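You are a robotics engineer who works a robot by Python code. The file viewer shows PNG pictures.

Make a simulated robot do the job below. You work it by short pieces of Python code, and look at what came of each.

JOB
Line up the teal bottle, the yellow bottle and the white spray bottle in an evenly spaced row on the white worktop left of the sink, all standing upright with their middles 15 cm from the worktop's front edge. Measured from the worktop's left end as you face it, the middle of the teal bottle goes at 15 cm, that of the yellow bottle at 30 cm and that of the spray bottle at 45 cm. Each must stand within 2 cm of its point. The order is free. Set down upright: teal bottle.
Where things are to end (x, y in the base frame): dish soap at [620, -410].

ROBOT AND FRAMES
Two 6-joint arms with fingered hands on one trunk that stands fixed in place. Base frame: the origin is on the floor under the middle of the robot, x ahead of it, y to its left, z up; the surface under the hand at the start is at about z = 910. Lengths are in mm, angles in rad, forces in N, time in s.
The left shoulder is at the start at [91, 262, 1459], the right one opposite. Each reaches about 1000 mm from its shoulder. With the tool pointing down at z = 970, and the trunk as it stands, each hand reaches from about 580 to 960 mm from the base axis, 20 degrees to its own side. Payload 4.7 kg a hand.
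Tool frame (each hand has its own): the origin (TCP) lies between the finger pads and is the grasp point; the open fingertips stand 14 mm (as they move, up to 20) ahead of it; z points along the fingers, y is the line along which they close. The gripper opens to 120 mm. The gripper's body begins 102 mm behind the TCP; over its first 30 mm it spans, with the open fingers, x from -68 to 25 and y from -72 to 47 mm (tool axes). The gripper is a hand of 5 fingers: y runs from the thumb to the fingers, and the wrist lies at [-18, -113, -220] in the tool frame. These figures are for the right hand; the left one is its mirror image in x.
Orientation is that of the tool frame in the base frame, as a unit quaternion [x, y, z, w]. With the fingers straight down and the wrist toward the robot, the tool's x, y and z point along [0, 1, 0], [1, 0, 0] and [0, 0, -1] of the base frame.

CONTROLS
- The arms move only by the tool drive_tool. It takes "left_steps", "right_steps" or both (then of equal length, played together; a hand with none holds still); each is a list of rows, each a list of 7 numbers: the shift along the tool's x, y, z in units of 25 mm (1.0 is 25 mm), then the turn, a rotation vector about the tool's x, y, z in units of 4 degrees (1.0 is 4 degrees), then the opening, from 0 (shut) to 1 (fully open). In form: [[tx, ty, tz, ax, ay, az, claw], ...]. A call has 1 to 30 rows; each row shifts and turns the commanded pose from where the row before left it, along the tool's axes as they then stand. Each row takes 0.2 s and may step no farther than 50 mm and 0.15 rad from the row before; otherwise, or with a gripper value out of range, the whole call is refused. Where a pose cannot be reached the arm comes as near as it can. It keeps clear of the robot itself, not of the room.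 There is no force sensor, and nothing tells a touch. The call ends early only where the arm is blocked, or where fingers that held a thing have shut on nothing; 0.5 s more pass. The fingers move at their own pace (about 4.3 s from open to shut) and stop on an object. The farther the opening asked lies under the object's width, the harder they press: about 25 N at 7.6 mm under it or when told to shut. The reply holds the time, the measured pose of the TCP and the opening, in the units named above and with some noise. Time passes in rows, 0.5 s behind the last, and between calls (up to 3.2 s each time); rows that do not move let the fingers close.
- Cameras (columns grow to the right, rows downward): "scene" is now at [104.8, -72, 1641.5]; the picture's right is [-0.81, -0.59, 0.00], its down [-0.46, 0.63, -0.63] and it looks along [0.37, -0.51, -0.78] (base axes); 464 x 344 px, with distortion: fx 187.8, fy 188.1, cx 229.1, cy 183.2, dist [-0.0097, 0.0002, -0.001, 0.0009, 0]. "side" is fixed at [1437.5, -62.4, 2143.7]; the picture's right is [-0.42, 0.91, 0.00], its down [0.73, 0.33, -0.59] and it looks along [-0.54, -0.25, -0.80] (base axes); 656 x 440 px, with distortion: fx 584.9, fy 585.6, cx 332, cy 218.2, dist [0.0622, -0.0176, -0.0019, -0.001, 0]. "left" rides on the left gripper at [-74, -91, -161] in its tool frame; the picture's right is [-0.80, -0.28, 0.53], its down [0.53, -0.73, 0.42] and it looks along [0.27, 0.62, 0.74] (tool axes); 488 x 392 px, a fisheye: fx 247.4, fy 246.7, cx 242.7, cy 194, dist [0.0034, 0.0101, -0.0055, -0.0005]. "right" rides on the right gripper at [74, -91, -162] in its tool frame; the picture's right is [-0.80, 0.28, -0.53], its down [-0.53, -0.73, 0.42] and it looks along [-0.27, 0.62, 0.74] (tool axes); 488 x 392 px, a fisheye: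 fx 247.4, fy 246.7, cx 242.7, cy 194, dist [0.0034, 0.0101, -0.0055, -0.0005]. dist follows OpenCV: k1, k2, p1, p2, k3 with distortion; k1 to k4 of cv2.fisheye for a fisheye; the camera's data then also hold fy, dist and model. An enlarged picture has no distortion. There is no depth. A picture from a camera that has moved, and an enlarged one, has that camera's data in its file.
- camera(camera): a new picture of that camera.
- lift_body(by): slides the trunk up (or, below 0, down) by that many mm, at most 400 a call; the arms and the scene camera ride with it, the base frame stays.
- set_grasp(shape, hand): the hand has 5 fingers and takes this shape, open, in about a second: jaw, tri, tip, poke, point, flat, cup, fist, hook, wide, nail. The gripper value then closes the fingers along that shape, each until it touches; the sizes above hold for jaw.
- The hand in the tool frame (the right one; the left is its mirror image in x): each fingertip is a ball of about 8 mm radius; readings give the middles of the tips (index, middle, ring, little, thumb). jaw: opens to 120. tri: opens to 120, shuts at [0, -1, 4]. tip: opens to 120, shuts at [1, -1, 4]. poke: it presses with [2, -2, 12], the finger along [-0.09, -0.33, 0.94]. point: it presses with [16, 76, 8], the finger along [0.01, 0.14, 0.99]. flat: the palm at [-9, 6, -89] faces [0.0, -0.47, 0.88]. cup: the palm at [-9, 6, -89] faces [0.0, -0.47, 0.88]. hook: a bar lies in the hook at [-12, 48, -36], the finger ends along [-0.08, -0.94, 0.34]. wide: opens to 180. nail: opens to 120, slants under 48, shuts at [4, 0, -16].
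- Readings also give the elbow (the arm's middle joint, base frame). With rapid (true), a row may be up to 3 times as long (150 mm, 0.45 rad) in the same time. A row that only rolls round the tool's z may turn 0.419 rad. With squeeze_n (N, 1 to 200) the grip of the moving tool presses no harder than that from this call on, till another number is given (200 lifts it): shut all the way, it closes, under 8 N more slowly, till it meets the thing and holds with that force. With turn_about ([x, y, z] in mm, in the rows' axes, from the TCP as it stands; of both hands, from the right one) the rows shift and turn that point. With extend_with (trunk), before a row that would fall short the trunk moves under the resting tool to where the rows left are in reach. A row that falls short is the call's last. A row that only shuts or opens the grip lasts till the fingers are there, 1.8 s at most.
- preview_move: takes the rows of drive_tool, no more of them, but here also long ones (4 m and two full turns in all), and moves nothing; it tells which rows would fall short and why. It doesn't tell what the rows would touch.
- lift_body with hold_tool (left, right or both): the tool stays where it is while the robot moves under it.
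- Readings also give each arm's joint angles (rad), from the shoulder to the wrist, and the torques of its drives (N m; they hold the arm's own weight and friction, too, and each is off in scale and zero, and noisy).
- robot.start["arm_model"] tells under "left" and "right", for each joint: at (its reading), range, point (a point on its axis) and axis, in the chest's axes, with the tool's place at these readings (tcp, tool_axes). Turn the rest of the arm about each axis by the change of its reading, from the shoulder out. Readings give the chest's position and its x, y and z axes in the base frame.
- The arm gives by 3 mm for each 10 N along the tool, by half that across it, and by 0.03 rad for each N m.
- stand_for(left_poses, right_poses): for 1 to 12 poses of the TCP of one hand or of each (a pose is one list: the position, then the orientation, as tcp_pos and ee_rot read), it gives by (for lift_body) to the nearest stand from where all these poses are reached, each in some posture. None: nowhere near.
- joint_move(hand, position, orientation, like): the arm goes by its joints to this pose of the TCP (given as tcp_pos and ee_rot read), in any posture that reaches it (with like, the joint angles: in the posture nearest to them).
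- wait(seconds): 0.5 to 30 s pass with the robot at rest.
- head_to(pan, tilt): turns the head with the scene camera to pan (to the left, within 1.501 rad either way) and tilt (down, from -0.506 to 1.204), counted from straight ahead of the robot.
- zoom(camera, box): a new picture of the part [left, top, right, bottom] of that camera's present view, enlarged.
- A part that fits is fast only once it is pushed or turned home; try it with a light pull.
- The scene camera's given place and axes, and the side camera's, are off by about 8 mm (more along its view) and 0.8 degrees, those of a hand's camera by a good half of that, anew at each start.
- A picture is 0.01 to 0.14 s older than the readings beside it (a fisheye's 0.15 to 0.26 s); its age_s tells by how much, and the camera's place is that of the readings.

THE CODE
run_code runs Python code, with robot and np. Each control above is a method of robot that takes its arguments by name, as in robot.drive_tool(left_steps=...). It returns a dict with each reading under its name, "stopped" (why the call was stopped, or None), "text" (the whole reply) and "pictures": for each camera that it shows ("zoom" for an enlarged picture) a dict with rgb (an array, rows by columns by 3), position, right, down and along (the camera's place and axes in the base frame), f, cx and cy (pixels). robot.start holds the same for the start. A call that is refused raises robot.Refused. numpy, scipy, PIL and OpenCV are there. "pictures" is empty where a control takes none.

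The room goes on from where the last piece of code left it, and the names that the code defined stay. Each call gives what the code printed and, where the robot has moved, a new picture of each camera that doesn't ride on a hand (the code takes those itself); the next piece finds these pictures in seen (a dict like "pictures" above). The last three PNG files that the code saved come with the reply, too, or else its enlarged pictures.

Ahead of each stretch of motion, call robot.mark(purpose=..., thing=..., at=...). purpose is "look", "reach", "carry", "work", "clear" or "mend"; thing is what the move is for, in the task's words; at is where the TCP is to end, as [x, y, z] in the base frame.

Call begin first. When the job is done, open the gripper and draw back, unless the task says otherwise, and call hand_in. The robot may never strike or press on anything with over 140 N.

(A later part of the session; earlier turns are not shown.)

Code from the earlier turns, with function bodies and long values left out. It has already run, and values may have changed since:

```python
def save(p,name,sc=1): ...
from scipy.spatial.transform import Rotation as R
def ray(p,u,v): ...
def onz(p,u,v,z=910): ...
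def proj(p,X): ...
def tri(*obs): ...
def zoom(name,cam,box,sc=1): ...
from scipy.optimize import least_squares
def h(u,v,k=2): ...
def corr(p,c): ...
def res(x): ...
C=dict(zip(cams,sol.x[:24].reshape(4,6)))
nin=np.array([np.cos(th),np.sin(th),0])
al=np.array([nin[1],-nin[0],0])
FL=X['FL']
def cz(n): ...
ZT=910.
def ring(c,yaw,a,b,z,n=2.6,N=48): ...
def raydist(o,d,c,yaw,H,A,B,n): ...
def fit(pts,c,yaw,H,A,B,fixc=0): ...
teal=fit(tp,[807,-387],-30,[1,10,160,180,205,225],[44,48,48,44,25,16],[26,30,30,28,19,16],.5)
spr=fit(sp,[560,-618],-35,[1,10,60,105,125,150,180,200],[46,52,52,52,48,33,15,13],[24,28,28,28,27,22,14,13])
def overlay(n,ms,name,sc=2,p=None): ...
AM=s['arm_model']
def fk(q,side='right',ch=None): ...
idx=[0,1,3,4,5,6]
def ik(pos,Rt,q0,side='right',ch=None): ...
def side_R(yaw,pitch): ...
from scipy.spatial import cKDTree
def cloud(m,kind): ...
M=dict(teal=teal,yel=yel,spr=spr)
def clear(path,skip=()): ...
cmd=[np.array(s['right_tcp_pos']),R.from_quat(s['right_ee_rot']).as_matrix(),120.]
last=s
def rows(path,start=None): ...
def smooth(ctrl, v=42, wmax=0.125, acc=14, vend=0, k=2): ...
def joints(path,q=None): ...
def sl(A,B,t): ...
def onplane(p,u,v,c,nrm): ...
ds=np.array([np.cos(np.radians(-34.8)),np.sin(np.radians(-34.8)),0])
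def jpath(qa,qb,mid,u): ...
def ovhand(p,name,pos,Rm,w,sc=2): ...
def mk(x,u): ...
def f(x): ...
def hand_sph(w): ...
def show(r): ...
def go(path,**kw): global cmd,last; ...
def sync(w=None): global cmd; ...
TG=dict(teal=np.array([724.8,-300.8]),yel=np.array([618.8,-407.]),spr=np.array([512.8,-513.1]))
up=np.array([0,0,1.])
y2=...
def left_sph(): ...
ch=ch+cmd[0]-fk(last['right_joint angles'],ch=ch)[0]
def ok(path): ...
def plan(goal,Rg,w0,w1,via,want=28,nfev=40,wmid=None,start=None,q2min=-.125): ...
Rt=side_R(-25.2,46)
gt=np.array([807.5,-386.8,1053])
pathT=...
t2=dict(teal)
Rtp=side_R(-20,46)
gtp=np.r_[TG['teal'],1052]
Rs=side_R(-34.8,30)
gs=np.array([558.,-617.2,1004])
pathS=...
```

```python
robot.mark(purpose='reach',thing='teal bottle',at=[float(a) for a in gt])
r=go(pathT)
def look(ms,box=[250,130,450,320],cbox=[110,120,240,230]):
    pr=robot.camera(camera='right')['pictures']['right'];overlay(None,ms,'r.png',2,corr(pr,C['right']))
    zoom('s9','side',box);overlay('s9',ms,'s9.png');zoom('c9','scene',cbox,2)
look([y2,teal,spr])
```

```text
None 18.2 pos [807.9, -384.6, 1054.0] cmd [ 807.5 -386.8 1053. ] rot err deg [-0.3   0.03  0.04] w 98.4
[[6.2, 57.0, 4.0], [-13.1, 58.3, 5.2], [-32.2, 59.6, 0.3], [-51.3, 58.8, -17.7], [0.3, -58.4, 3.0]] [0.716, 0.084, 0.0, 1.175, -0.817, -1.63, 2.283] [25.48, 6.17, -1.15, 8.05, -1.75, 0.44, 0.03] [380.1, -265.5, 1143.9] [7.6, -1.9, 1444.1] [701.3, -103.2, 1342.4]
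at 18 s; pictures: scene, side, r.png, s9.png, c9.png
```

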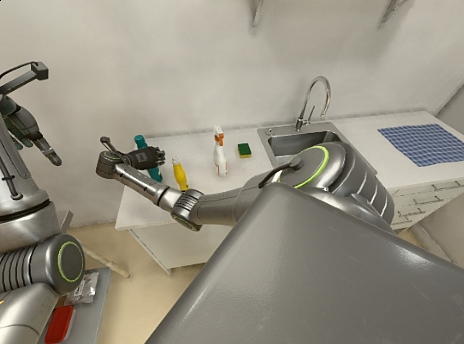

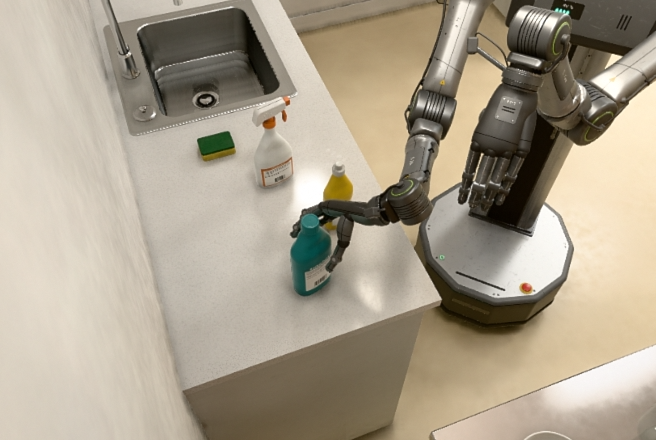

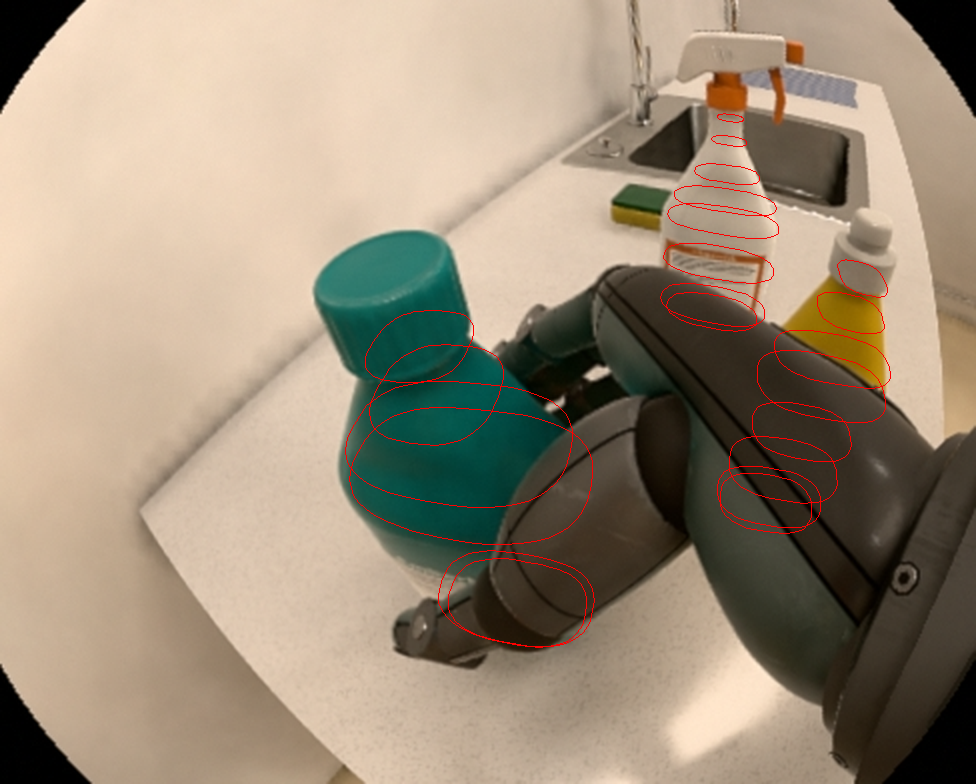

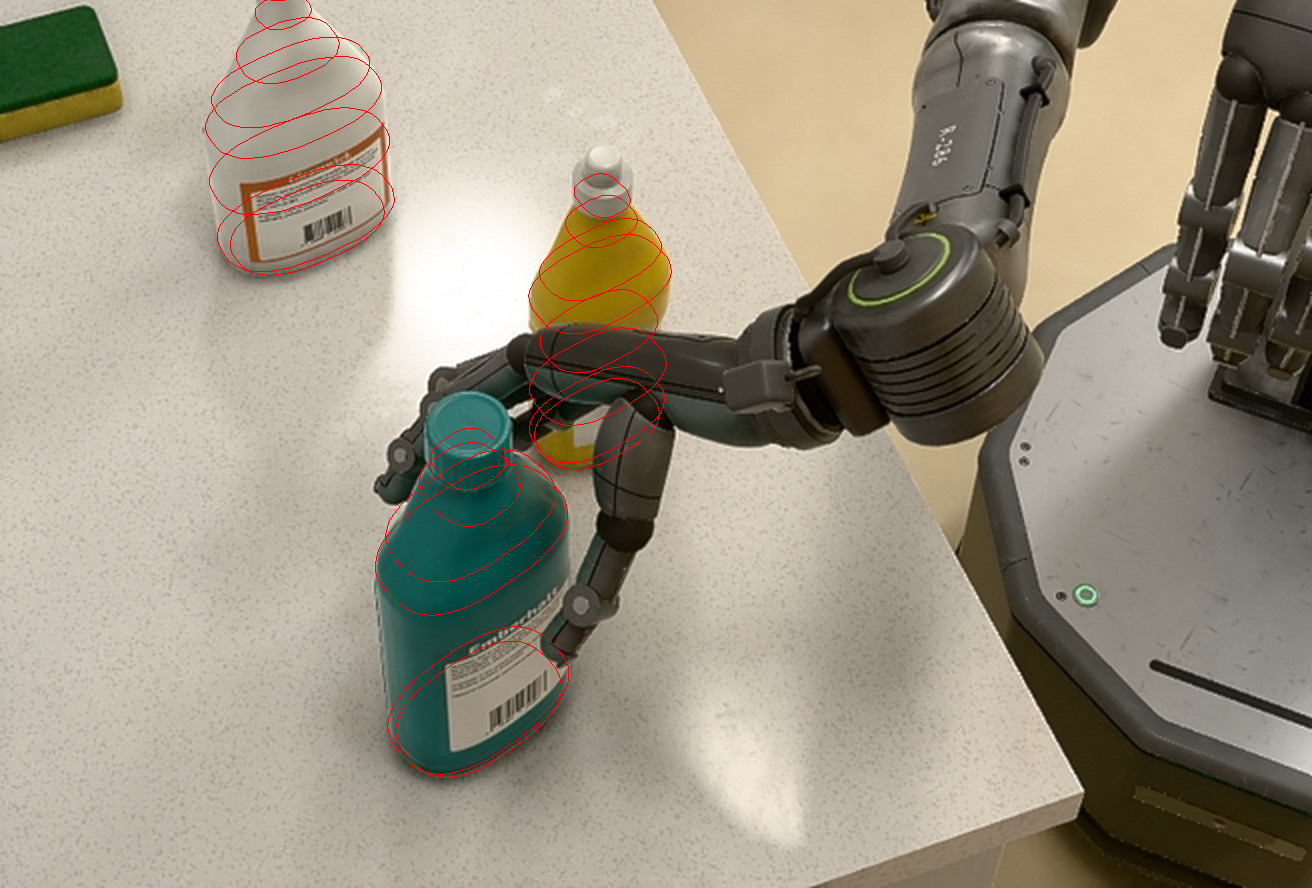

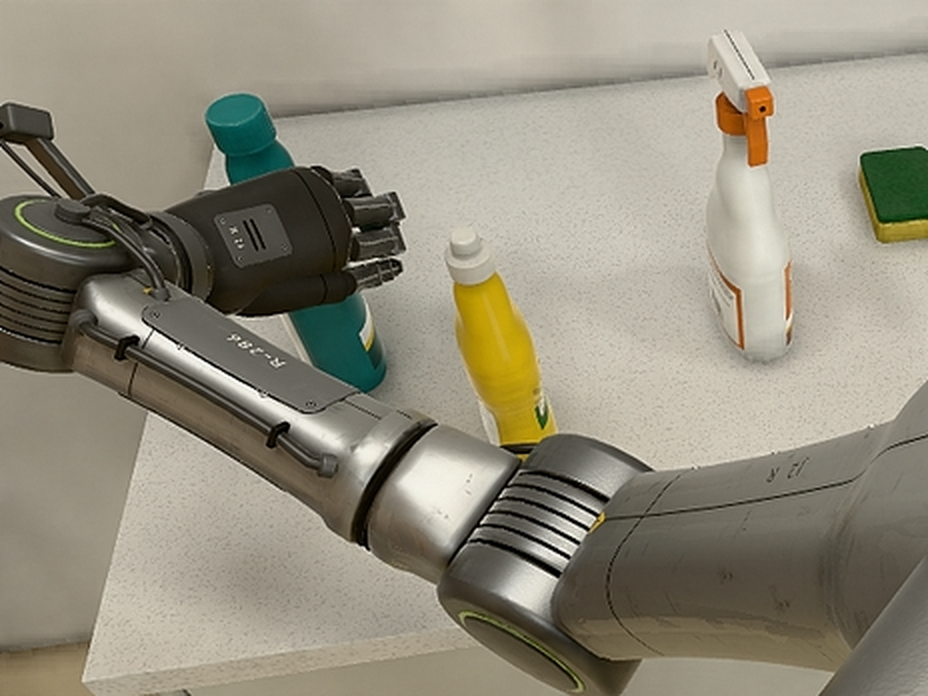

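```python
sync()
r=go([(cmd[0],cmd[1],0)])
look([y2,teal,spr])
```

```text
None 20.7 pos [807.6, -384.8, 1053.8] cmd [ 807.9 -384.6 1054. ] rot err deg [-0.34  0.04  0.15] w 53.3
[[7.1, 36.8, 6.3], [-13.8, 36.4, 5.3], [-32.4, 35.4, -0.2], [-50.0, 49.0, -13.5], [-0.1, -36.0, 3.3]] [0.714, 0.084, 0.0, 1.175, -0.819, -1.628, 2.279] [26.91, 5.23, -1.3, 8.09, -1.89, 0.67, 0.15] [381.1, -263.5, 1139.9] [7.5, -2.0, 1444.1] [701.3, -103.3, 1342.5]
at 21 s; pictures: scene, side, r.png, s9.png, c9.png
```

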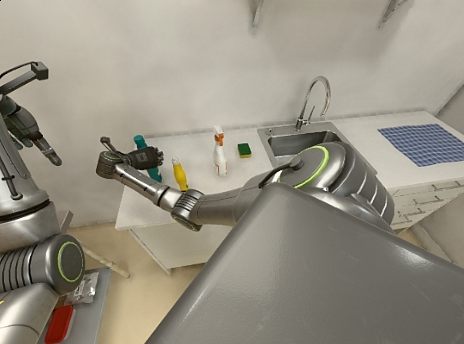

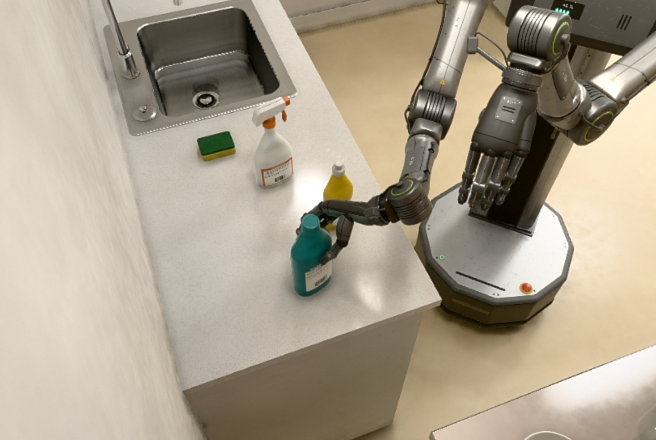

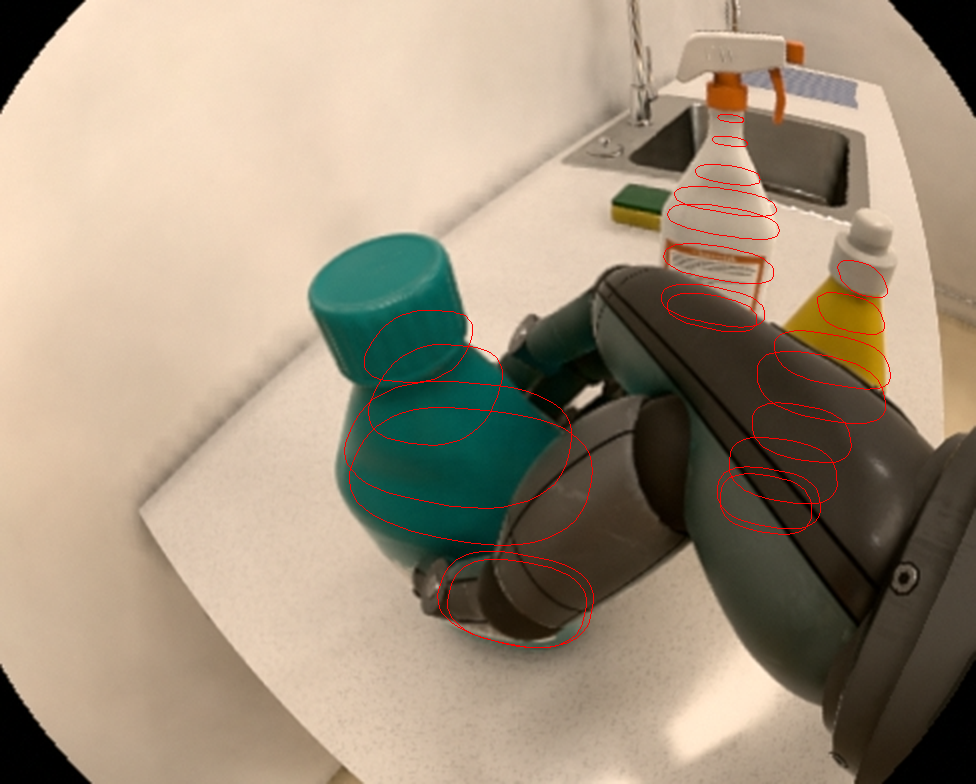

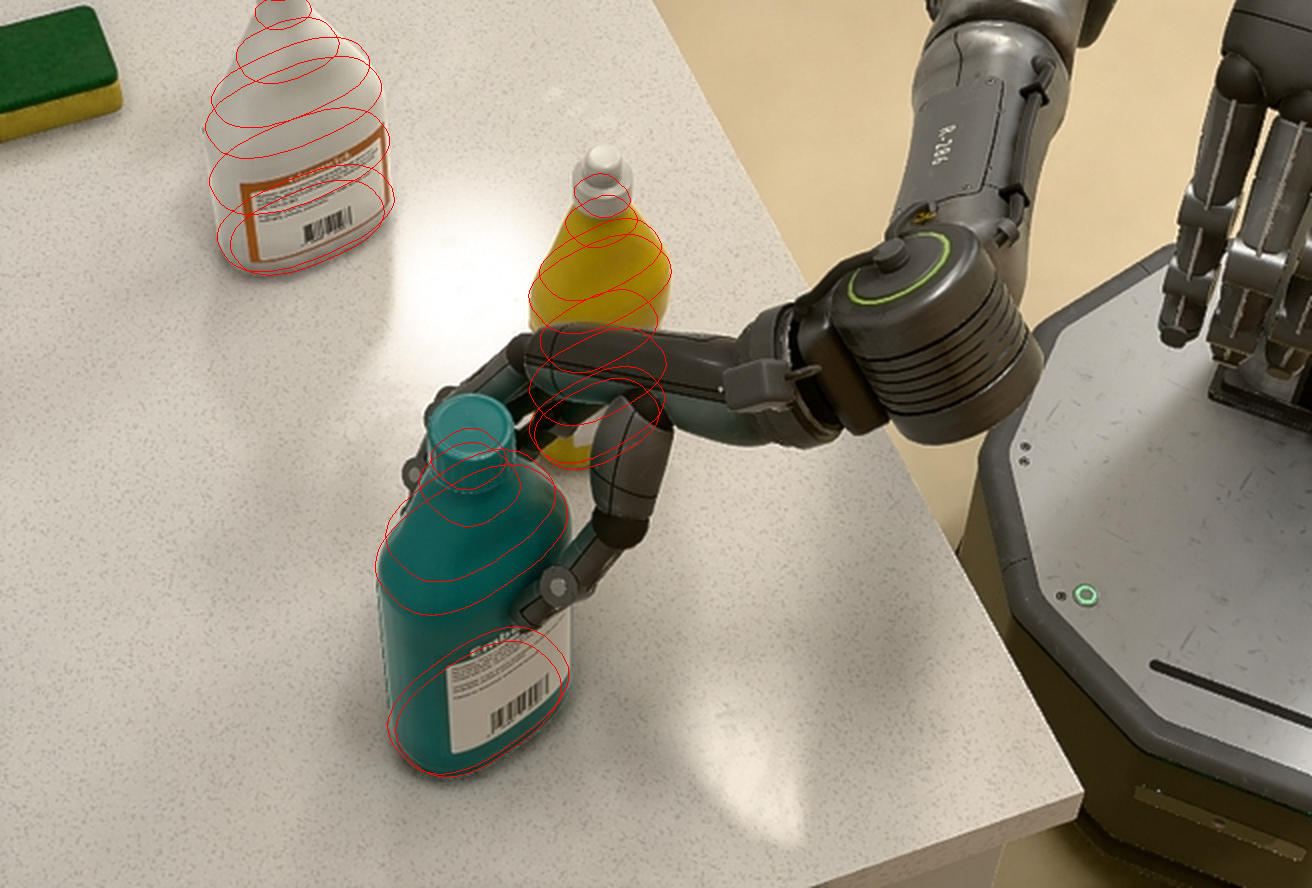

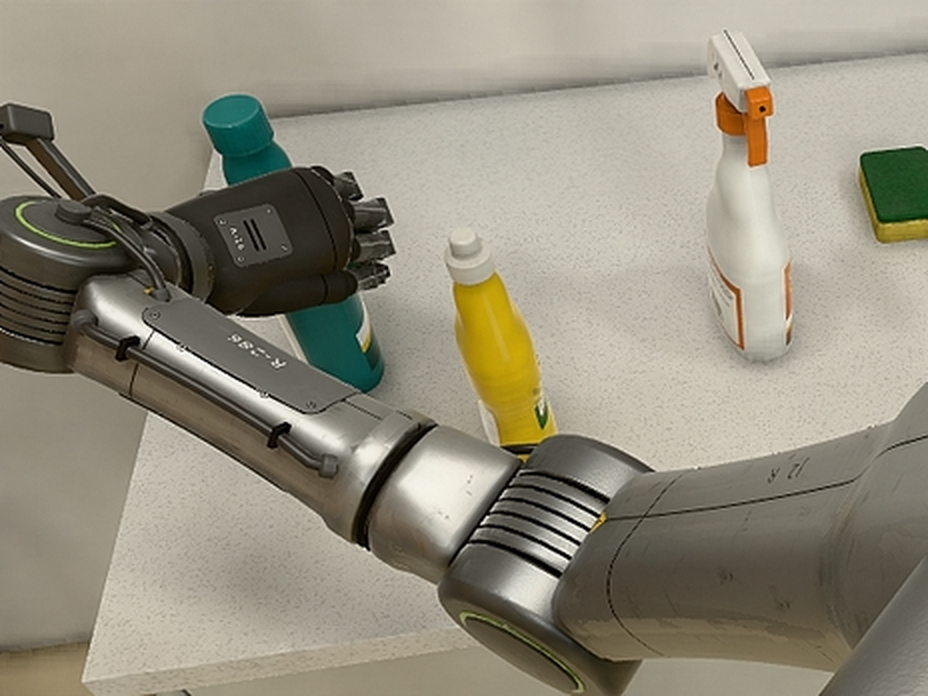

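```python
sync();zg=cmd[0][2]
Rtp=side_R(-19,46)
end=np.r_[TG['teal']+[-.5,.7],zg+12]
path=smooth([tuple(cmd),(cmd[0]+up*32,cmd[1],0),(end+up*20,Rtp,0),(end,Rtp,0)],v=24,acc=7)
clear(path,skip=['teal']);o=ok(path+[(end-up*14,Rtp,0)]);print(o)
if o[0]:
    robot.mark(purpose='carry',thing='teal bottle',at=[float(a) for a in end-up*12])
    r=go(path);t2['yaw']=-19
    look([y2,t2,spr])
```

```text
yel [56 57 56 52 49 51 54 58 59 59 59]
spr [240 242 245 250 255 261 266 270 272 272 271]
top [115 124 135 141 143 142 140 136 130 125 123]
(True, 'every row is in reach')
None 23.2 pos [721.9, -304.0, 1071.9] cmd [ 724.3 -300.1 1065.8] rot err deg [-0.28 -0.55 -0.2 ] w 50.9
[[7.1, 36.8, 6.3], [-12.6, 35.4, 5.4], [-32.5, 33.0, 0.6], [-49.5, 44.7, -14.3], [1.6, -35.3, 3.7]] [0.515, -0.127, 0.0, 1.588, -1.016, -1.667, 2.04] [19.28, -1.94, -1.22, 5.8, -0.82, 0.73, 0.14] [299.6, -192.9, 1086.8] [5.6, -1.5, 1444.9] [700.8, -101.2, 1342.2]
at 23 s; pictures: scene, side, r.png, s9.png, c9.png
```

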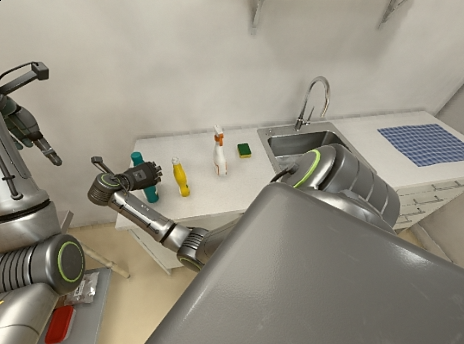

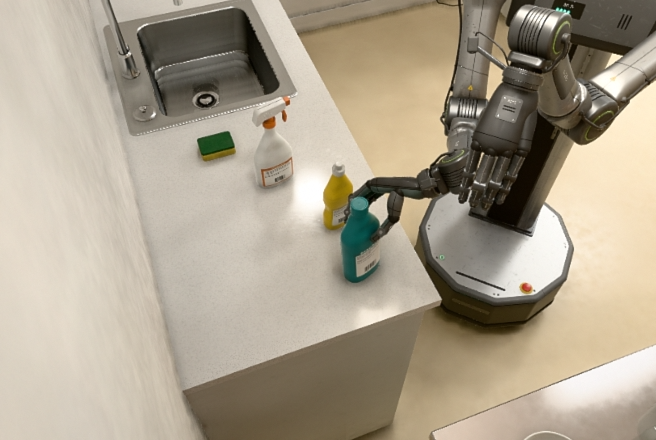

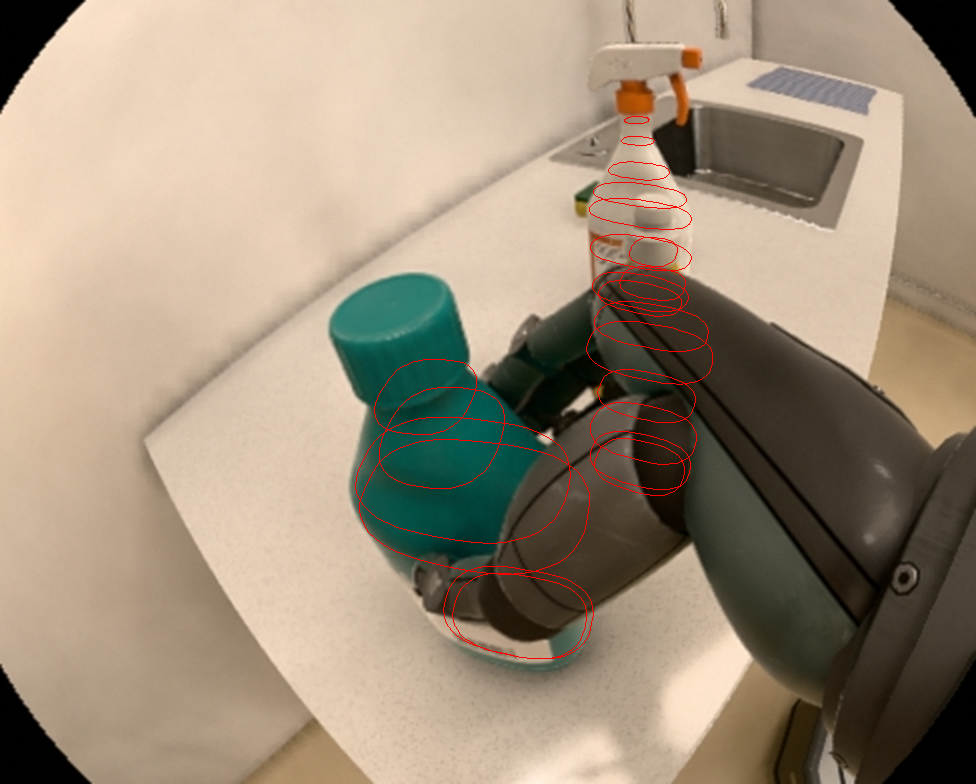

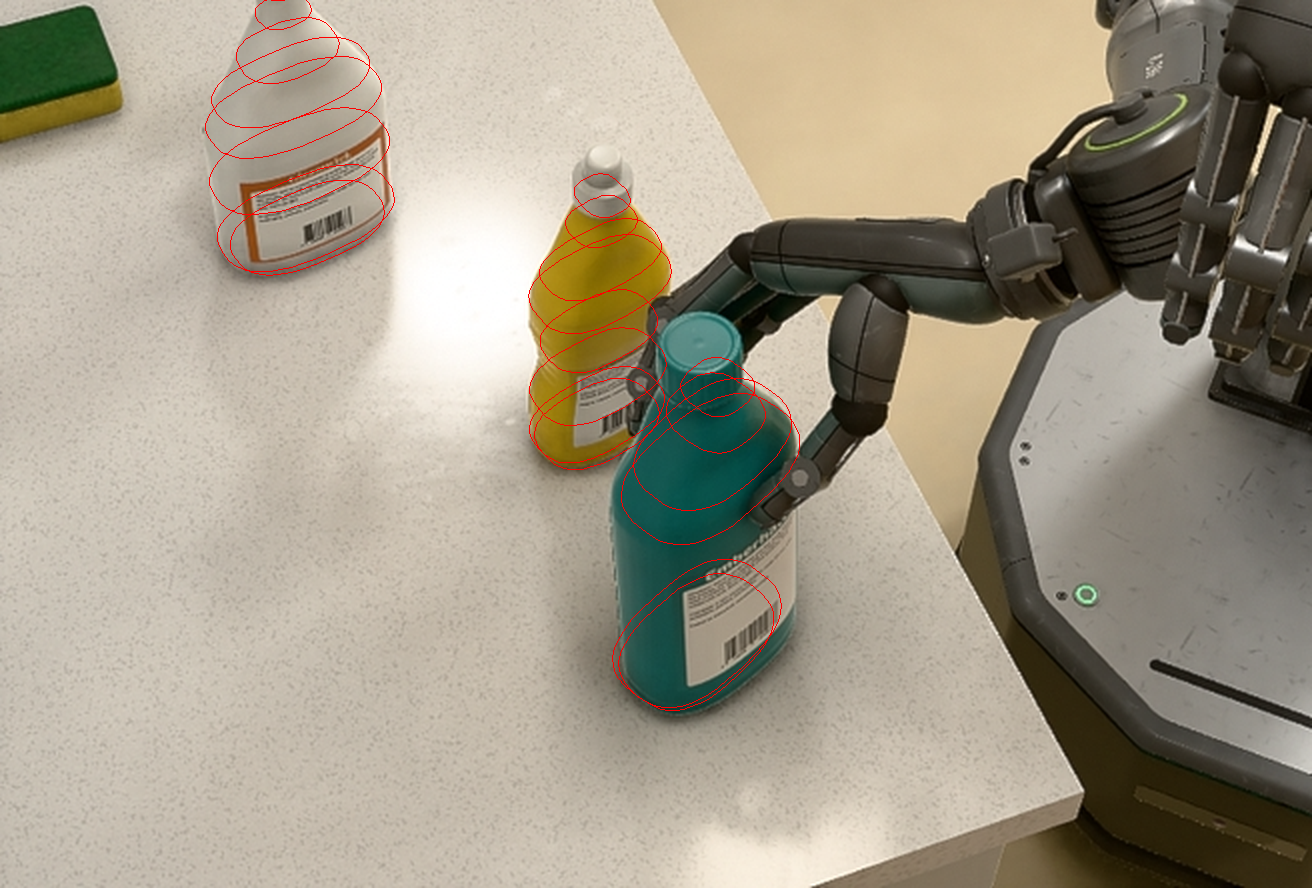

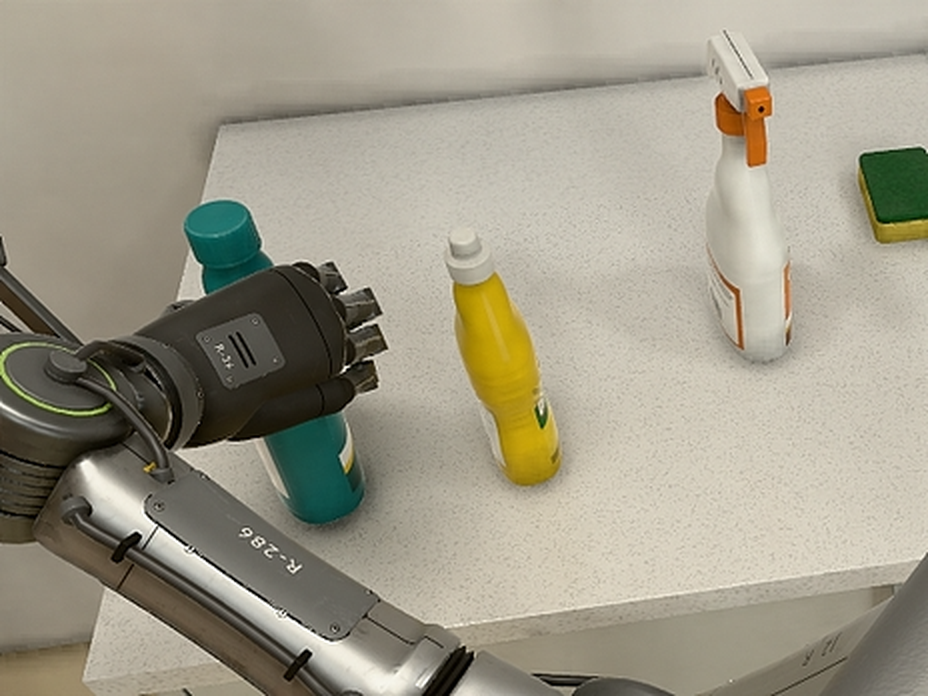

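```python
zoom('sa','side',[305,185,425,295],2);zoom('ra','right',[140,120,320,350],2);zoom('la','left',[370,130,488,280],2)
print(tri((cz('s9'),*h(700,342)),(cz('c9'),*h(219,217))))
```

```text
(array([ 723.671, -312.197, 1162.045]), [0.8, 0.8])
at 23 s; pictures: sa.png, ra.png, la.png
```

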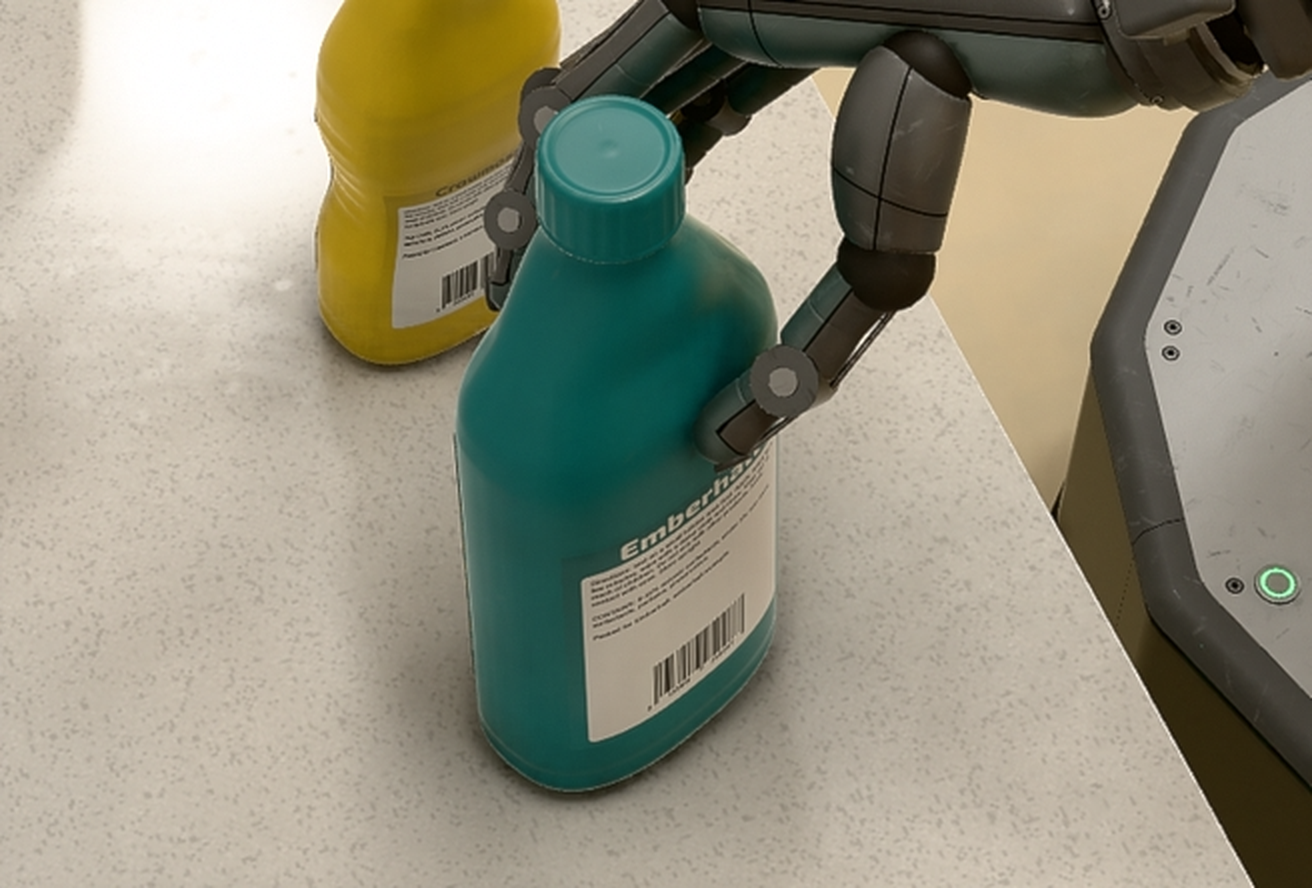

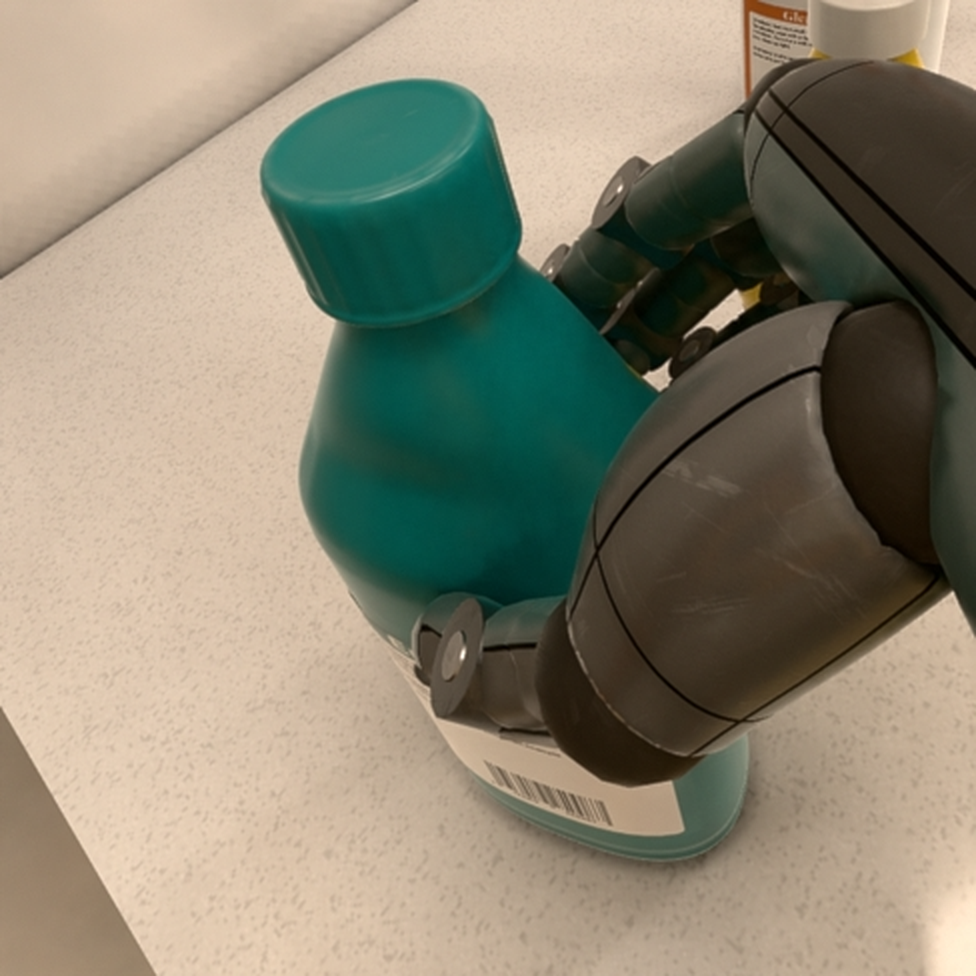

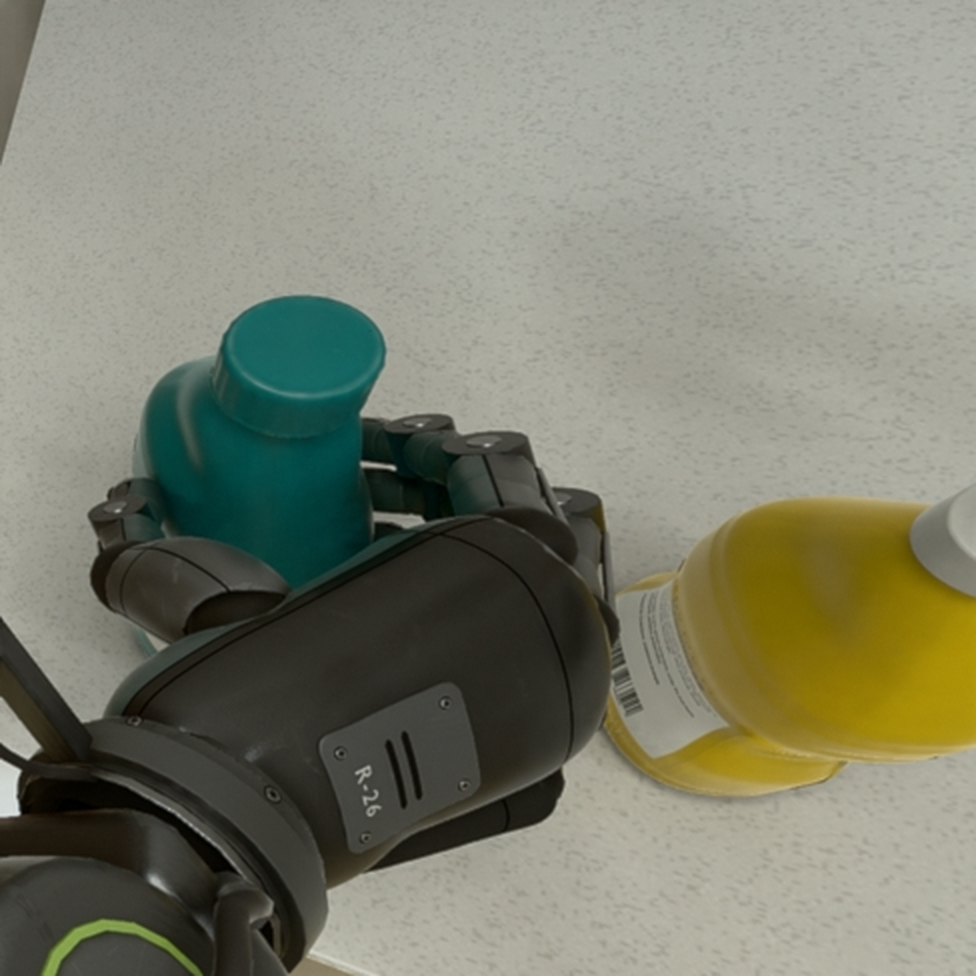

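```python
top,e=tri((cz('sa'),*h(609,149)),(cz('c9'),*h(219,217)),(cz('la'),*h(303,346)),(cz('ra'),*h(381,137)));print(top,e)
pts={'sa':[(457,440),(470,620),(480,735),(530,780),(580,792),(640,775),(720,720),(765,665),(776,600),(775,320)],'c9':[(262,440),(288,503),(302,520),(325,523),(355,510),(365,485),(348,430)],'ra':[(300,480),(480,785),(580,843),(670,862),(730,825),(749,760)]}
rs=[ray(cz(n),*h(u,v)) for n,l in pts.items() for u,v in l]
def f(x):
    Rb=R.from_rotvec([x[3],x[4],0]).as_matrix();b=x[:3]
    r=[raydist(Rb.T@(o-b)+[0,0,ZT],Rb.T@d,[0,0],x[5],teal['H'],teal['A'],teal['B'],teal['n']) for o,d in rs]
    return np.r_[r,(b+Rb@[0,0,250.3]-top)*2]
so=least_squares(f,[727,-295,912,.05,0,-19],loss='soft_l1');print(so.x,np.degrees(so.x[3:5]),so.fun.round(1));xb=so.x
```

```text
[ 726.405 -312.319 1162.376] [1.7, 2.2, 1.6, 1.2]
[ 727.551 -292.18   912.196    0.08    -0.005  -22.119] [ 4.58  -0.263] [-0.1  0.1  1.1  0.5 -0.8 -0.4  1.6  2.4  0.3  1.3 -4.9 -3.3 -0.2  1.3
  2.1  1.3  0.2  1.8  0.5  1.2  1.9 -1.2 -1.5 -0.   0.3 -1.4]
at 23 s; pictures: none, as the robot has not moved
```

```python
robot.mark(purpose='clear',thing='teal bottle',at=[float(a) for a in cmd[0]])
r=go([(cmd[0],cmd[1],106)])
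look([y2,t2,spr])
```

```text
None 25.5 pos [723.5, -303.6, 1065.0] cmd [ 724.3 -300.1 1065.8] rot err deg [ 0.14 -0.21 -0.17] w 105.0
[[7.4, 60.2, 4.8], [-12.6, 62.5, 5.1], [-32.5, 60.6, -0.1], [-51.2, 64.5, -21.4], [0.4, -62.4, 3.8]] [0.513, -0.124, 0.0, 1.58, -1.005, -1.665, 2.049] [20.72, -0.99, -1.07, 7.46, -1.66, 0.86, 0.07] [300.8, -193.6, 1088.6] [6.7, -2.2, 1444.7] [703.4, -102.7, 1342.3]
at 25 s; pictures: scene, side, r.png, s9.png, c9.png
```

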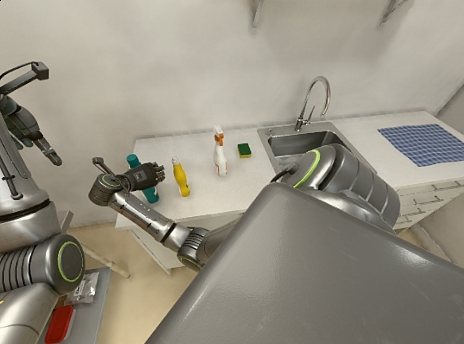

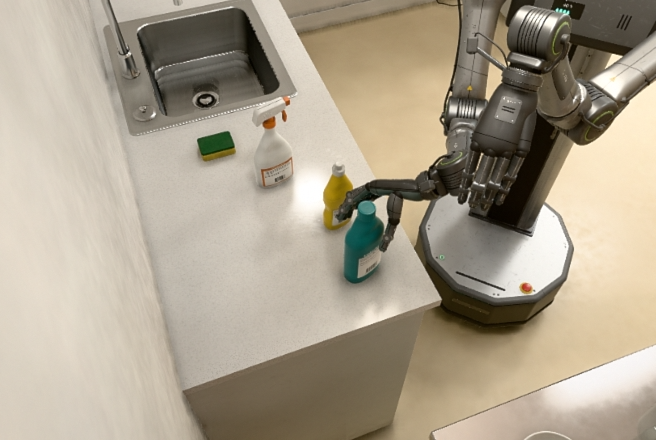

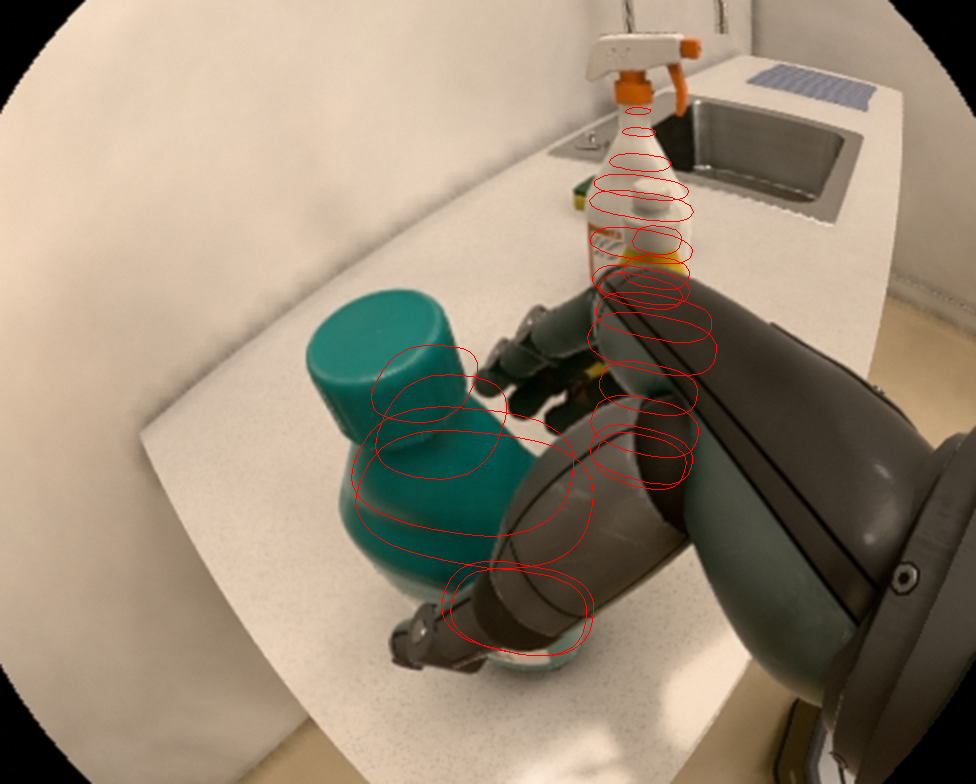

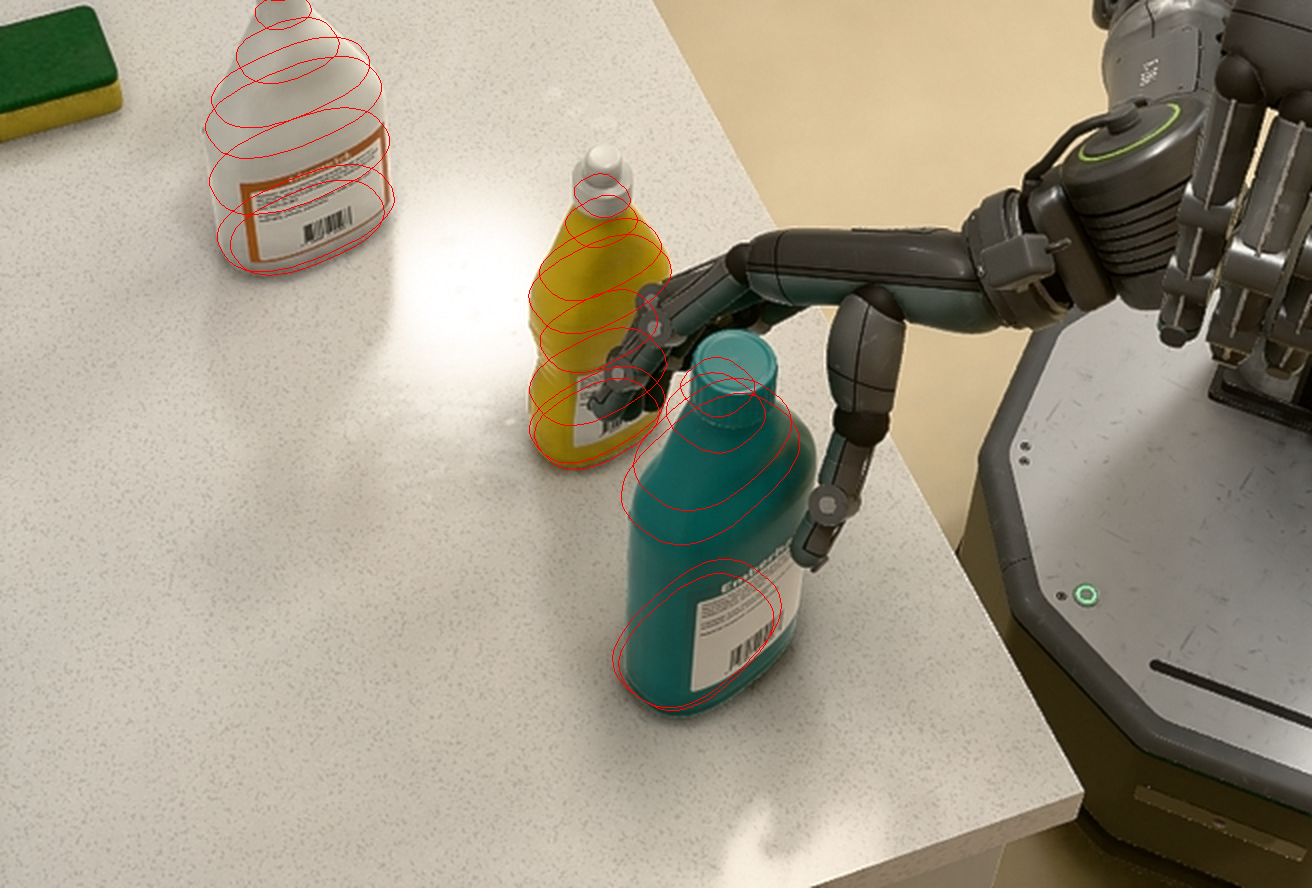

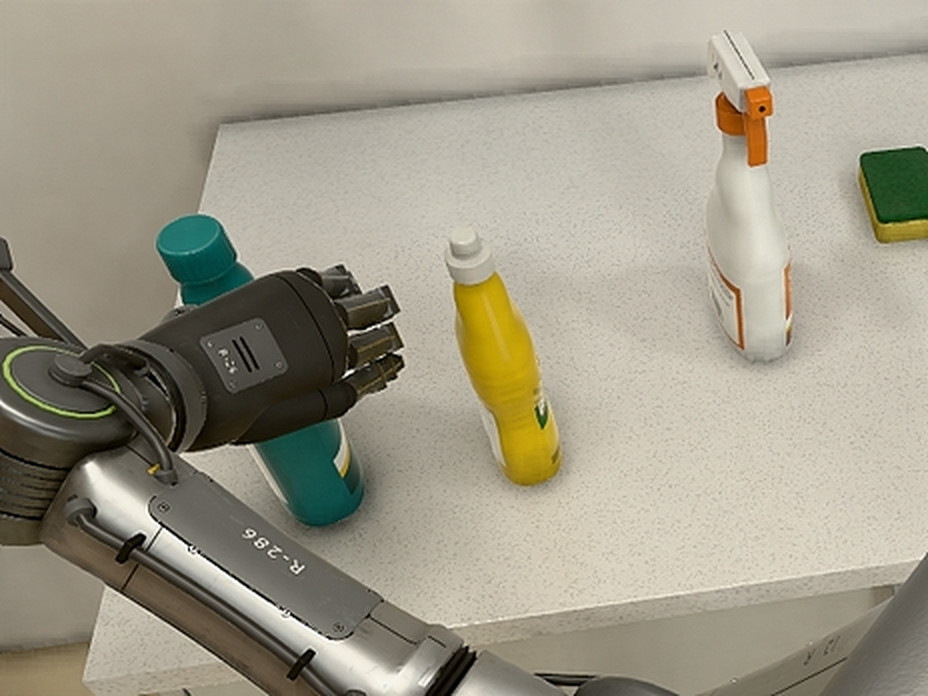

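```python
top,e=tri((cz('s9'),*h(734,361)),(cz('c9'),*h(190,233)));print(top,e,(top-FL)@al,(top-FL)@nin)
t2['c']=top[:2]+[.7,0];t2['yaw']=-21;M['teal']=t2
sync()
Rs=side_R(-34.8,25);gs=np.r_[np.array([560.2,-617.8])+ds[:2]*2,998]
pathS=plan(gs,Rs,106,90,[([715,-298,1105],Rtp),([680,-300,1190],side_R(-15,44)),([600,-380,1200],side_R(-18,40)),([510,-480,1130],side_R(-27,33)),([495,-560,1055],Rs),([530,-597,1018],Rs)],wmid=106,q2min=-.135,nfev=35,want=30)
print(ok(pathS));clear(pathS)
Rsp=side_R(-30,25);gsp=np.r_[TG['spr'],998]
print(ok([(gs,Rs,90),(gs+up*25,Rs,90),(gsp+up*25,Rsp,90),(gsp,Rsp,90),(gsp-Rsp[:,2]*110,Rsp,90)]));clear([(gsp,Rsp,100)],skip=['spr'])
```

```text
[ 726.794 -293.726 1161.162] [0.2, 0.2] 144.1000509056942 147.738053571498
goal err 2.91025503947585e-13
len 583.3639806275603 cost 3801.6571232909255
[ 720. -304. 1070.] 106 [-18.  46.  -1.] [ 0.51 -0.13  0.    1.61 -1.   -1.67  2.02] [  3.  36. 248.  47.]
[ 713. -303. 1083.] 106 [-16.  45.  -2.] [ 0.49 -0.13  0.    1.68 -0.99 -1.67  1.99] [  6.  35. 246.  41.]
[ 704. -303. 1105.] 106 [-13.  43.  -3.] [ 0.48 -0.13  0.    1.77 -0.97 -1.69  1.94] [ 12.  32. 238.  34.]
[ 693. -303. 1131.] 106 [-11.  42.  -5.] [ 0.48 -0.13  0.    1.86 -0.96 -1.73  1.88] [ 23.  29. 232.  30.]
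[ 681. -304. 1158.] 106 [-10.  41.  -6.] [ 0.5  -0.14  0.    1.95 -0.96 -1.78  1.83] [ 27.  30. 228.  31.]
[ 667. -307. 1183.] 106 [-10.  40.  -7.] [ 0.51 -0.14  0.    2.02 -0.98 -1.82  1.78] [ 42.  30. 221.  36.]
[ 646. -320. 1199.] 106 [-12.  39.  -7.] [ 0.5  -0.13  0.    2.1  -1.02 -1.85  1.74] [ 58.  30. 205.  35.]
[ 624. -339. 1200.] 106 [-15.  38.  -6.] [ 0.46 -0.13  0.    2.16 -1.05 -1.84  1.73] [ 69.  31. 182.  46.]
[ 604. -359. 1193.] 106 [-17.  37.  -5.] [ 0.4  -0.11  0.    2.2  -1.06 -1.83  1.74] [ 79.  36. 157.  64.]
[ 587. -379. 1181.] 106 [-19.  36.  -5.] [ 0.34 -0.09  0.    2.23 -1.05 -1.8   1.77] [ 94.  47. 133.  84.]
[ 570. -399. 1167.] 106 [-21.  35.  -4.] [ 0.28 -0.06  0.    2.26 -1.03 -1.77  1.81] [112.  52. 110. 104.]
[ 555. -419. 1152.] 106 [-22.  34.  -4.] [ 0.21 -0.02  0.    2.27 -1.   -1.75  1.87] [131.  36.  87. 126.]
[ 540. -440. 1137.] 106 [-24.  33.  -3.] [ 0.15  0.02  0.    2.27 -0.97 -1.72  1.93] [145.  30.  65. 149.]
[ 528. -461. 1121.] 106 [-26.  32.  -2.] [ 0.1   0.07  0.    2.26 -0.94 -1.7   2.  ] [162.  36.  45. 172.]
[ 519. -484. 1105.] 106 [-27.  31.  -2.] [ 0.05  0.12  0.    2.24 -0.92 -1.68  2.08] [180.  48.  35. 195.]
[ 513. -508. 1089.] 106 [-29.  30.  -1.] [ 0.02  0.17  0.    2.19 -0.89 -1.66  2.17] [198.  61.  31. 219.]
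[ 510. -532. 1073.] 106 [-31.  29.  -0.] [-0.01  0.23  0.    2.14 -0.87 -1.64  2.26] [217.  76.  33. 245.]
[ 513. -556. 1057.] 106 [-33.  28.   0.] [-0.02  0.27  0.    2.06 -0.85 -1.61  2.35] [233.  89.  30. 271.]
[ 522. -577. 1040.] 106 [-34.  27.   0.] [-0.01  0.31  0.    1.97 -0.84 -1.57  2.44] [226. 101.  23. 296.]
[ 534. -593. 1025.] 103 [-34.  26.   0.] [ 0.    0.33  0.    1.89 -0.83 -1.53  2.51] [215. 100.  19. 316.]
[ 545. -604. 1014.] 97 [-35.  26.   0.] [ 0.02  0.35  0.    1.82 -0.83 -1.49  2.56] [207.  92.  16. 331.]
[ 553. -612. 1006.] 94 [-35.  25.   0.] [ 0.03  0.36  0.    1.77 -0.82 -1.47  2.59] [201.  85.  14. 342.]
[ 559. -617. 1000.] 91 [-35.  25.   0.] [ 0.05  0.36  0.    1.73 -0.82 -1.45  2.61] [197.  79.   9. 349.]
[ 562. -619.  998.] 90 [-35.  25.  -0.] [ 0.05  0.36  0.    1.72 -0.82 -1.45  2.62] [196.  75.   8. 352.]
(True, 'every row is in reach')
teal [  3   6  12  23  27  42  58  69  79  94 112 131 145 162 180 198 217 233
 226 215 207 201 197 196]
yel [ 36  35  32  29  30  30  30  31  36  47  52  36  30  36  48  61  76  89
 101 100  92  85  79  75]
spr [248 246 238 232 228 221 205 182 157 133 110  87  65  45  35  31  33  30
  23  19  16  14   9   8]
top [127 138 157 182 207 231 246 247 239 227 213 198 182 167 151 135 119 102
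  85  70  58  49  44  41]
(True, 'every row is in reach')
teal [203]
yel [60]
top [41]
at 25 s; pictures: scene, side
```

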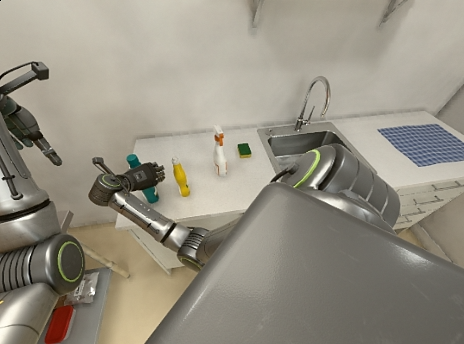

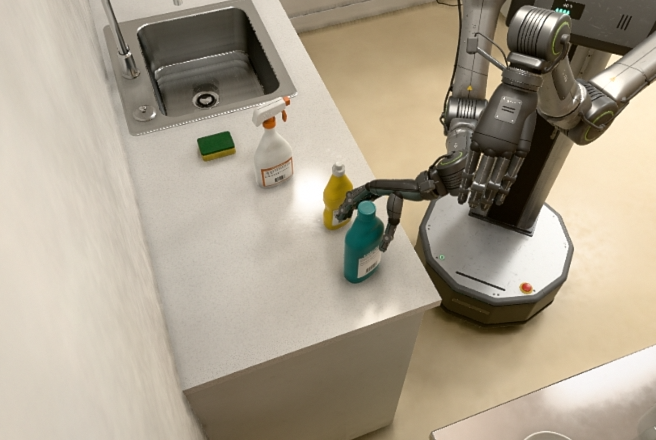

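```python
pathS=[(p,Rm,112 if i<3 else w) for i,(p,Rm,w) in enumerate(pathS)]
robot.mark(purpose='reach',thing='white spray bottle',at=[float(a) for a in gs])
r=go(pathS)
look([y2,t2,spr],box=[200,80,420,250],cbox=[140,120,260,220])
```

```text
None 30.8 pos [563.5, -619.2, 998.0] cmd [ 561.8 -618.9  998. ] rot err deg [-0.08  0.18  0.36] w 91.1
[[7.1, 52.5, 5.1], [-12.7, 54.7, 5.3], [-33.3, 55.4, 0.5], [-50.9, 55.8, -16.5], [0.4, -54.2, 4.1]] [0.056, 0.358, 0.0, 1.71, -0.831, -1.44, 2.623] [11.25, 12.07, -1.11, 7.32, -1.95, 0.57, 0.06] [127.0, -414.9, 1049.1] [5.5, -3.5, 1444.7] [703.3, -102.5, 1342.3]
at 31 s; pictures: scene, side, r.png, s9.png, c9.png
```

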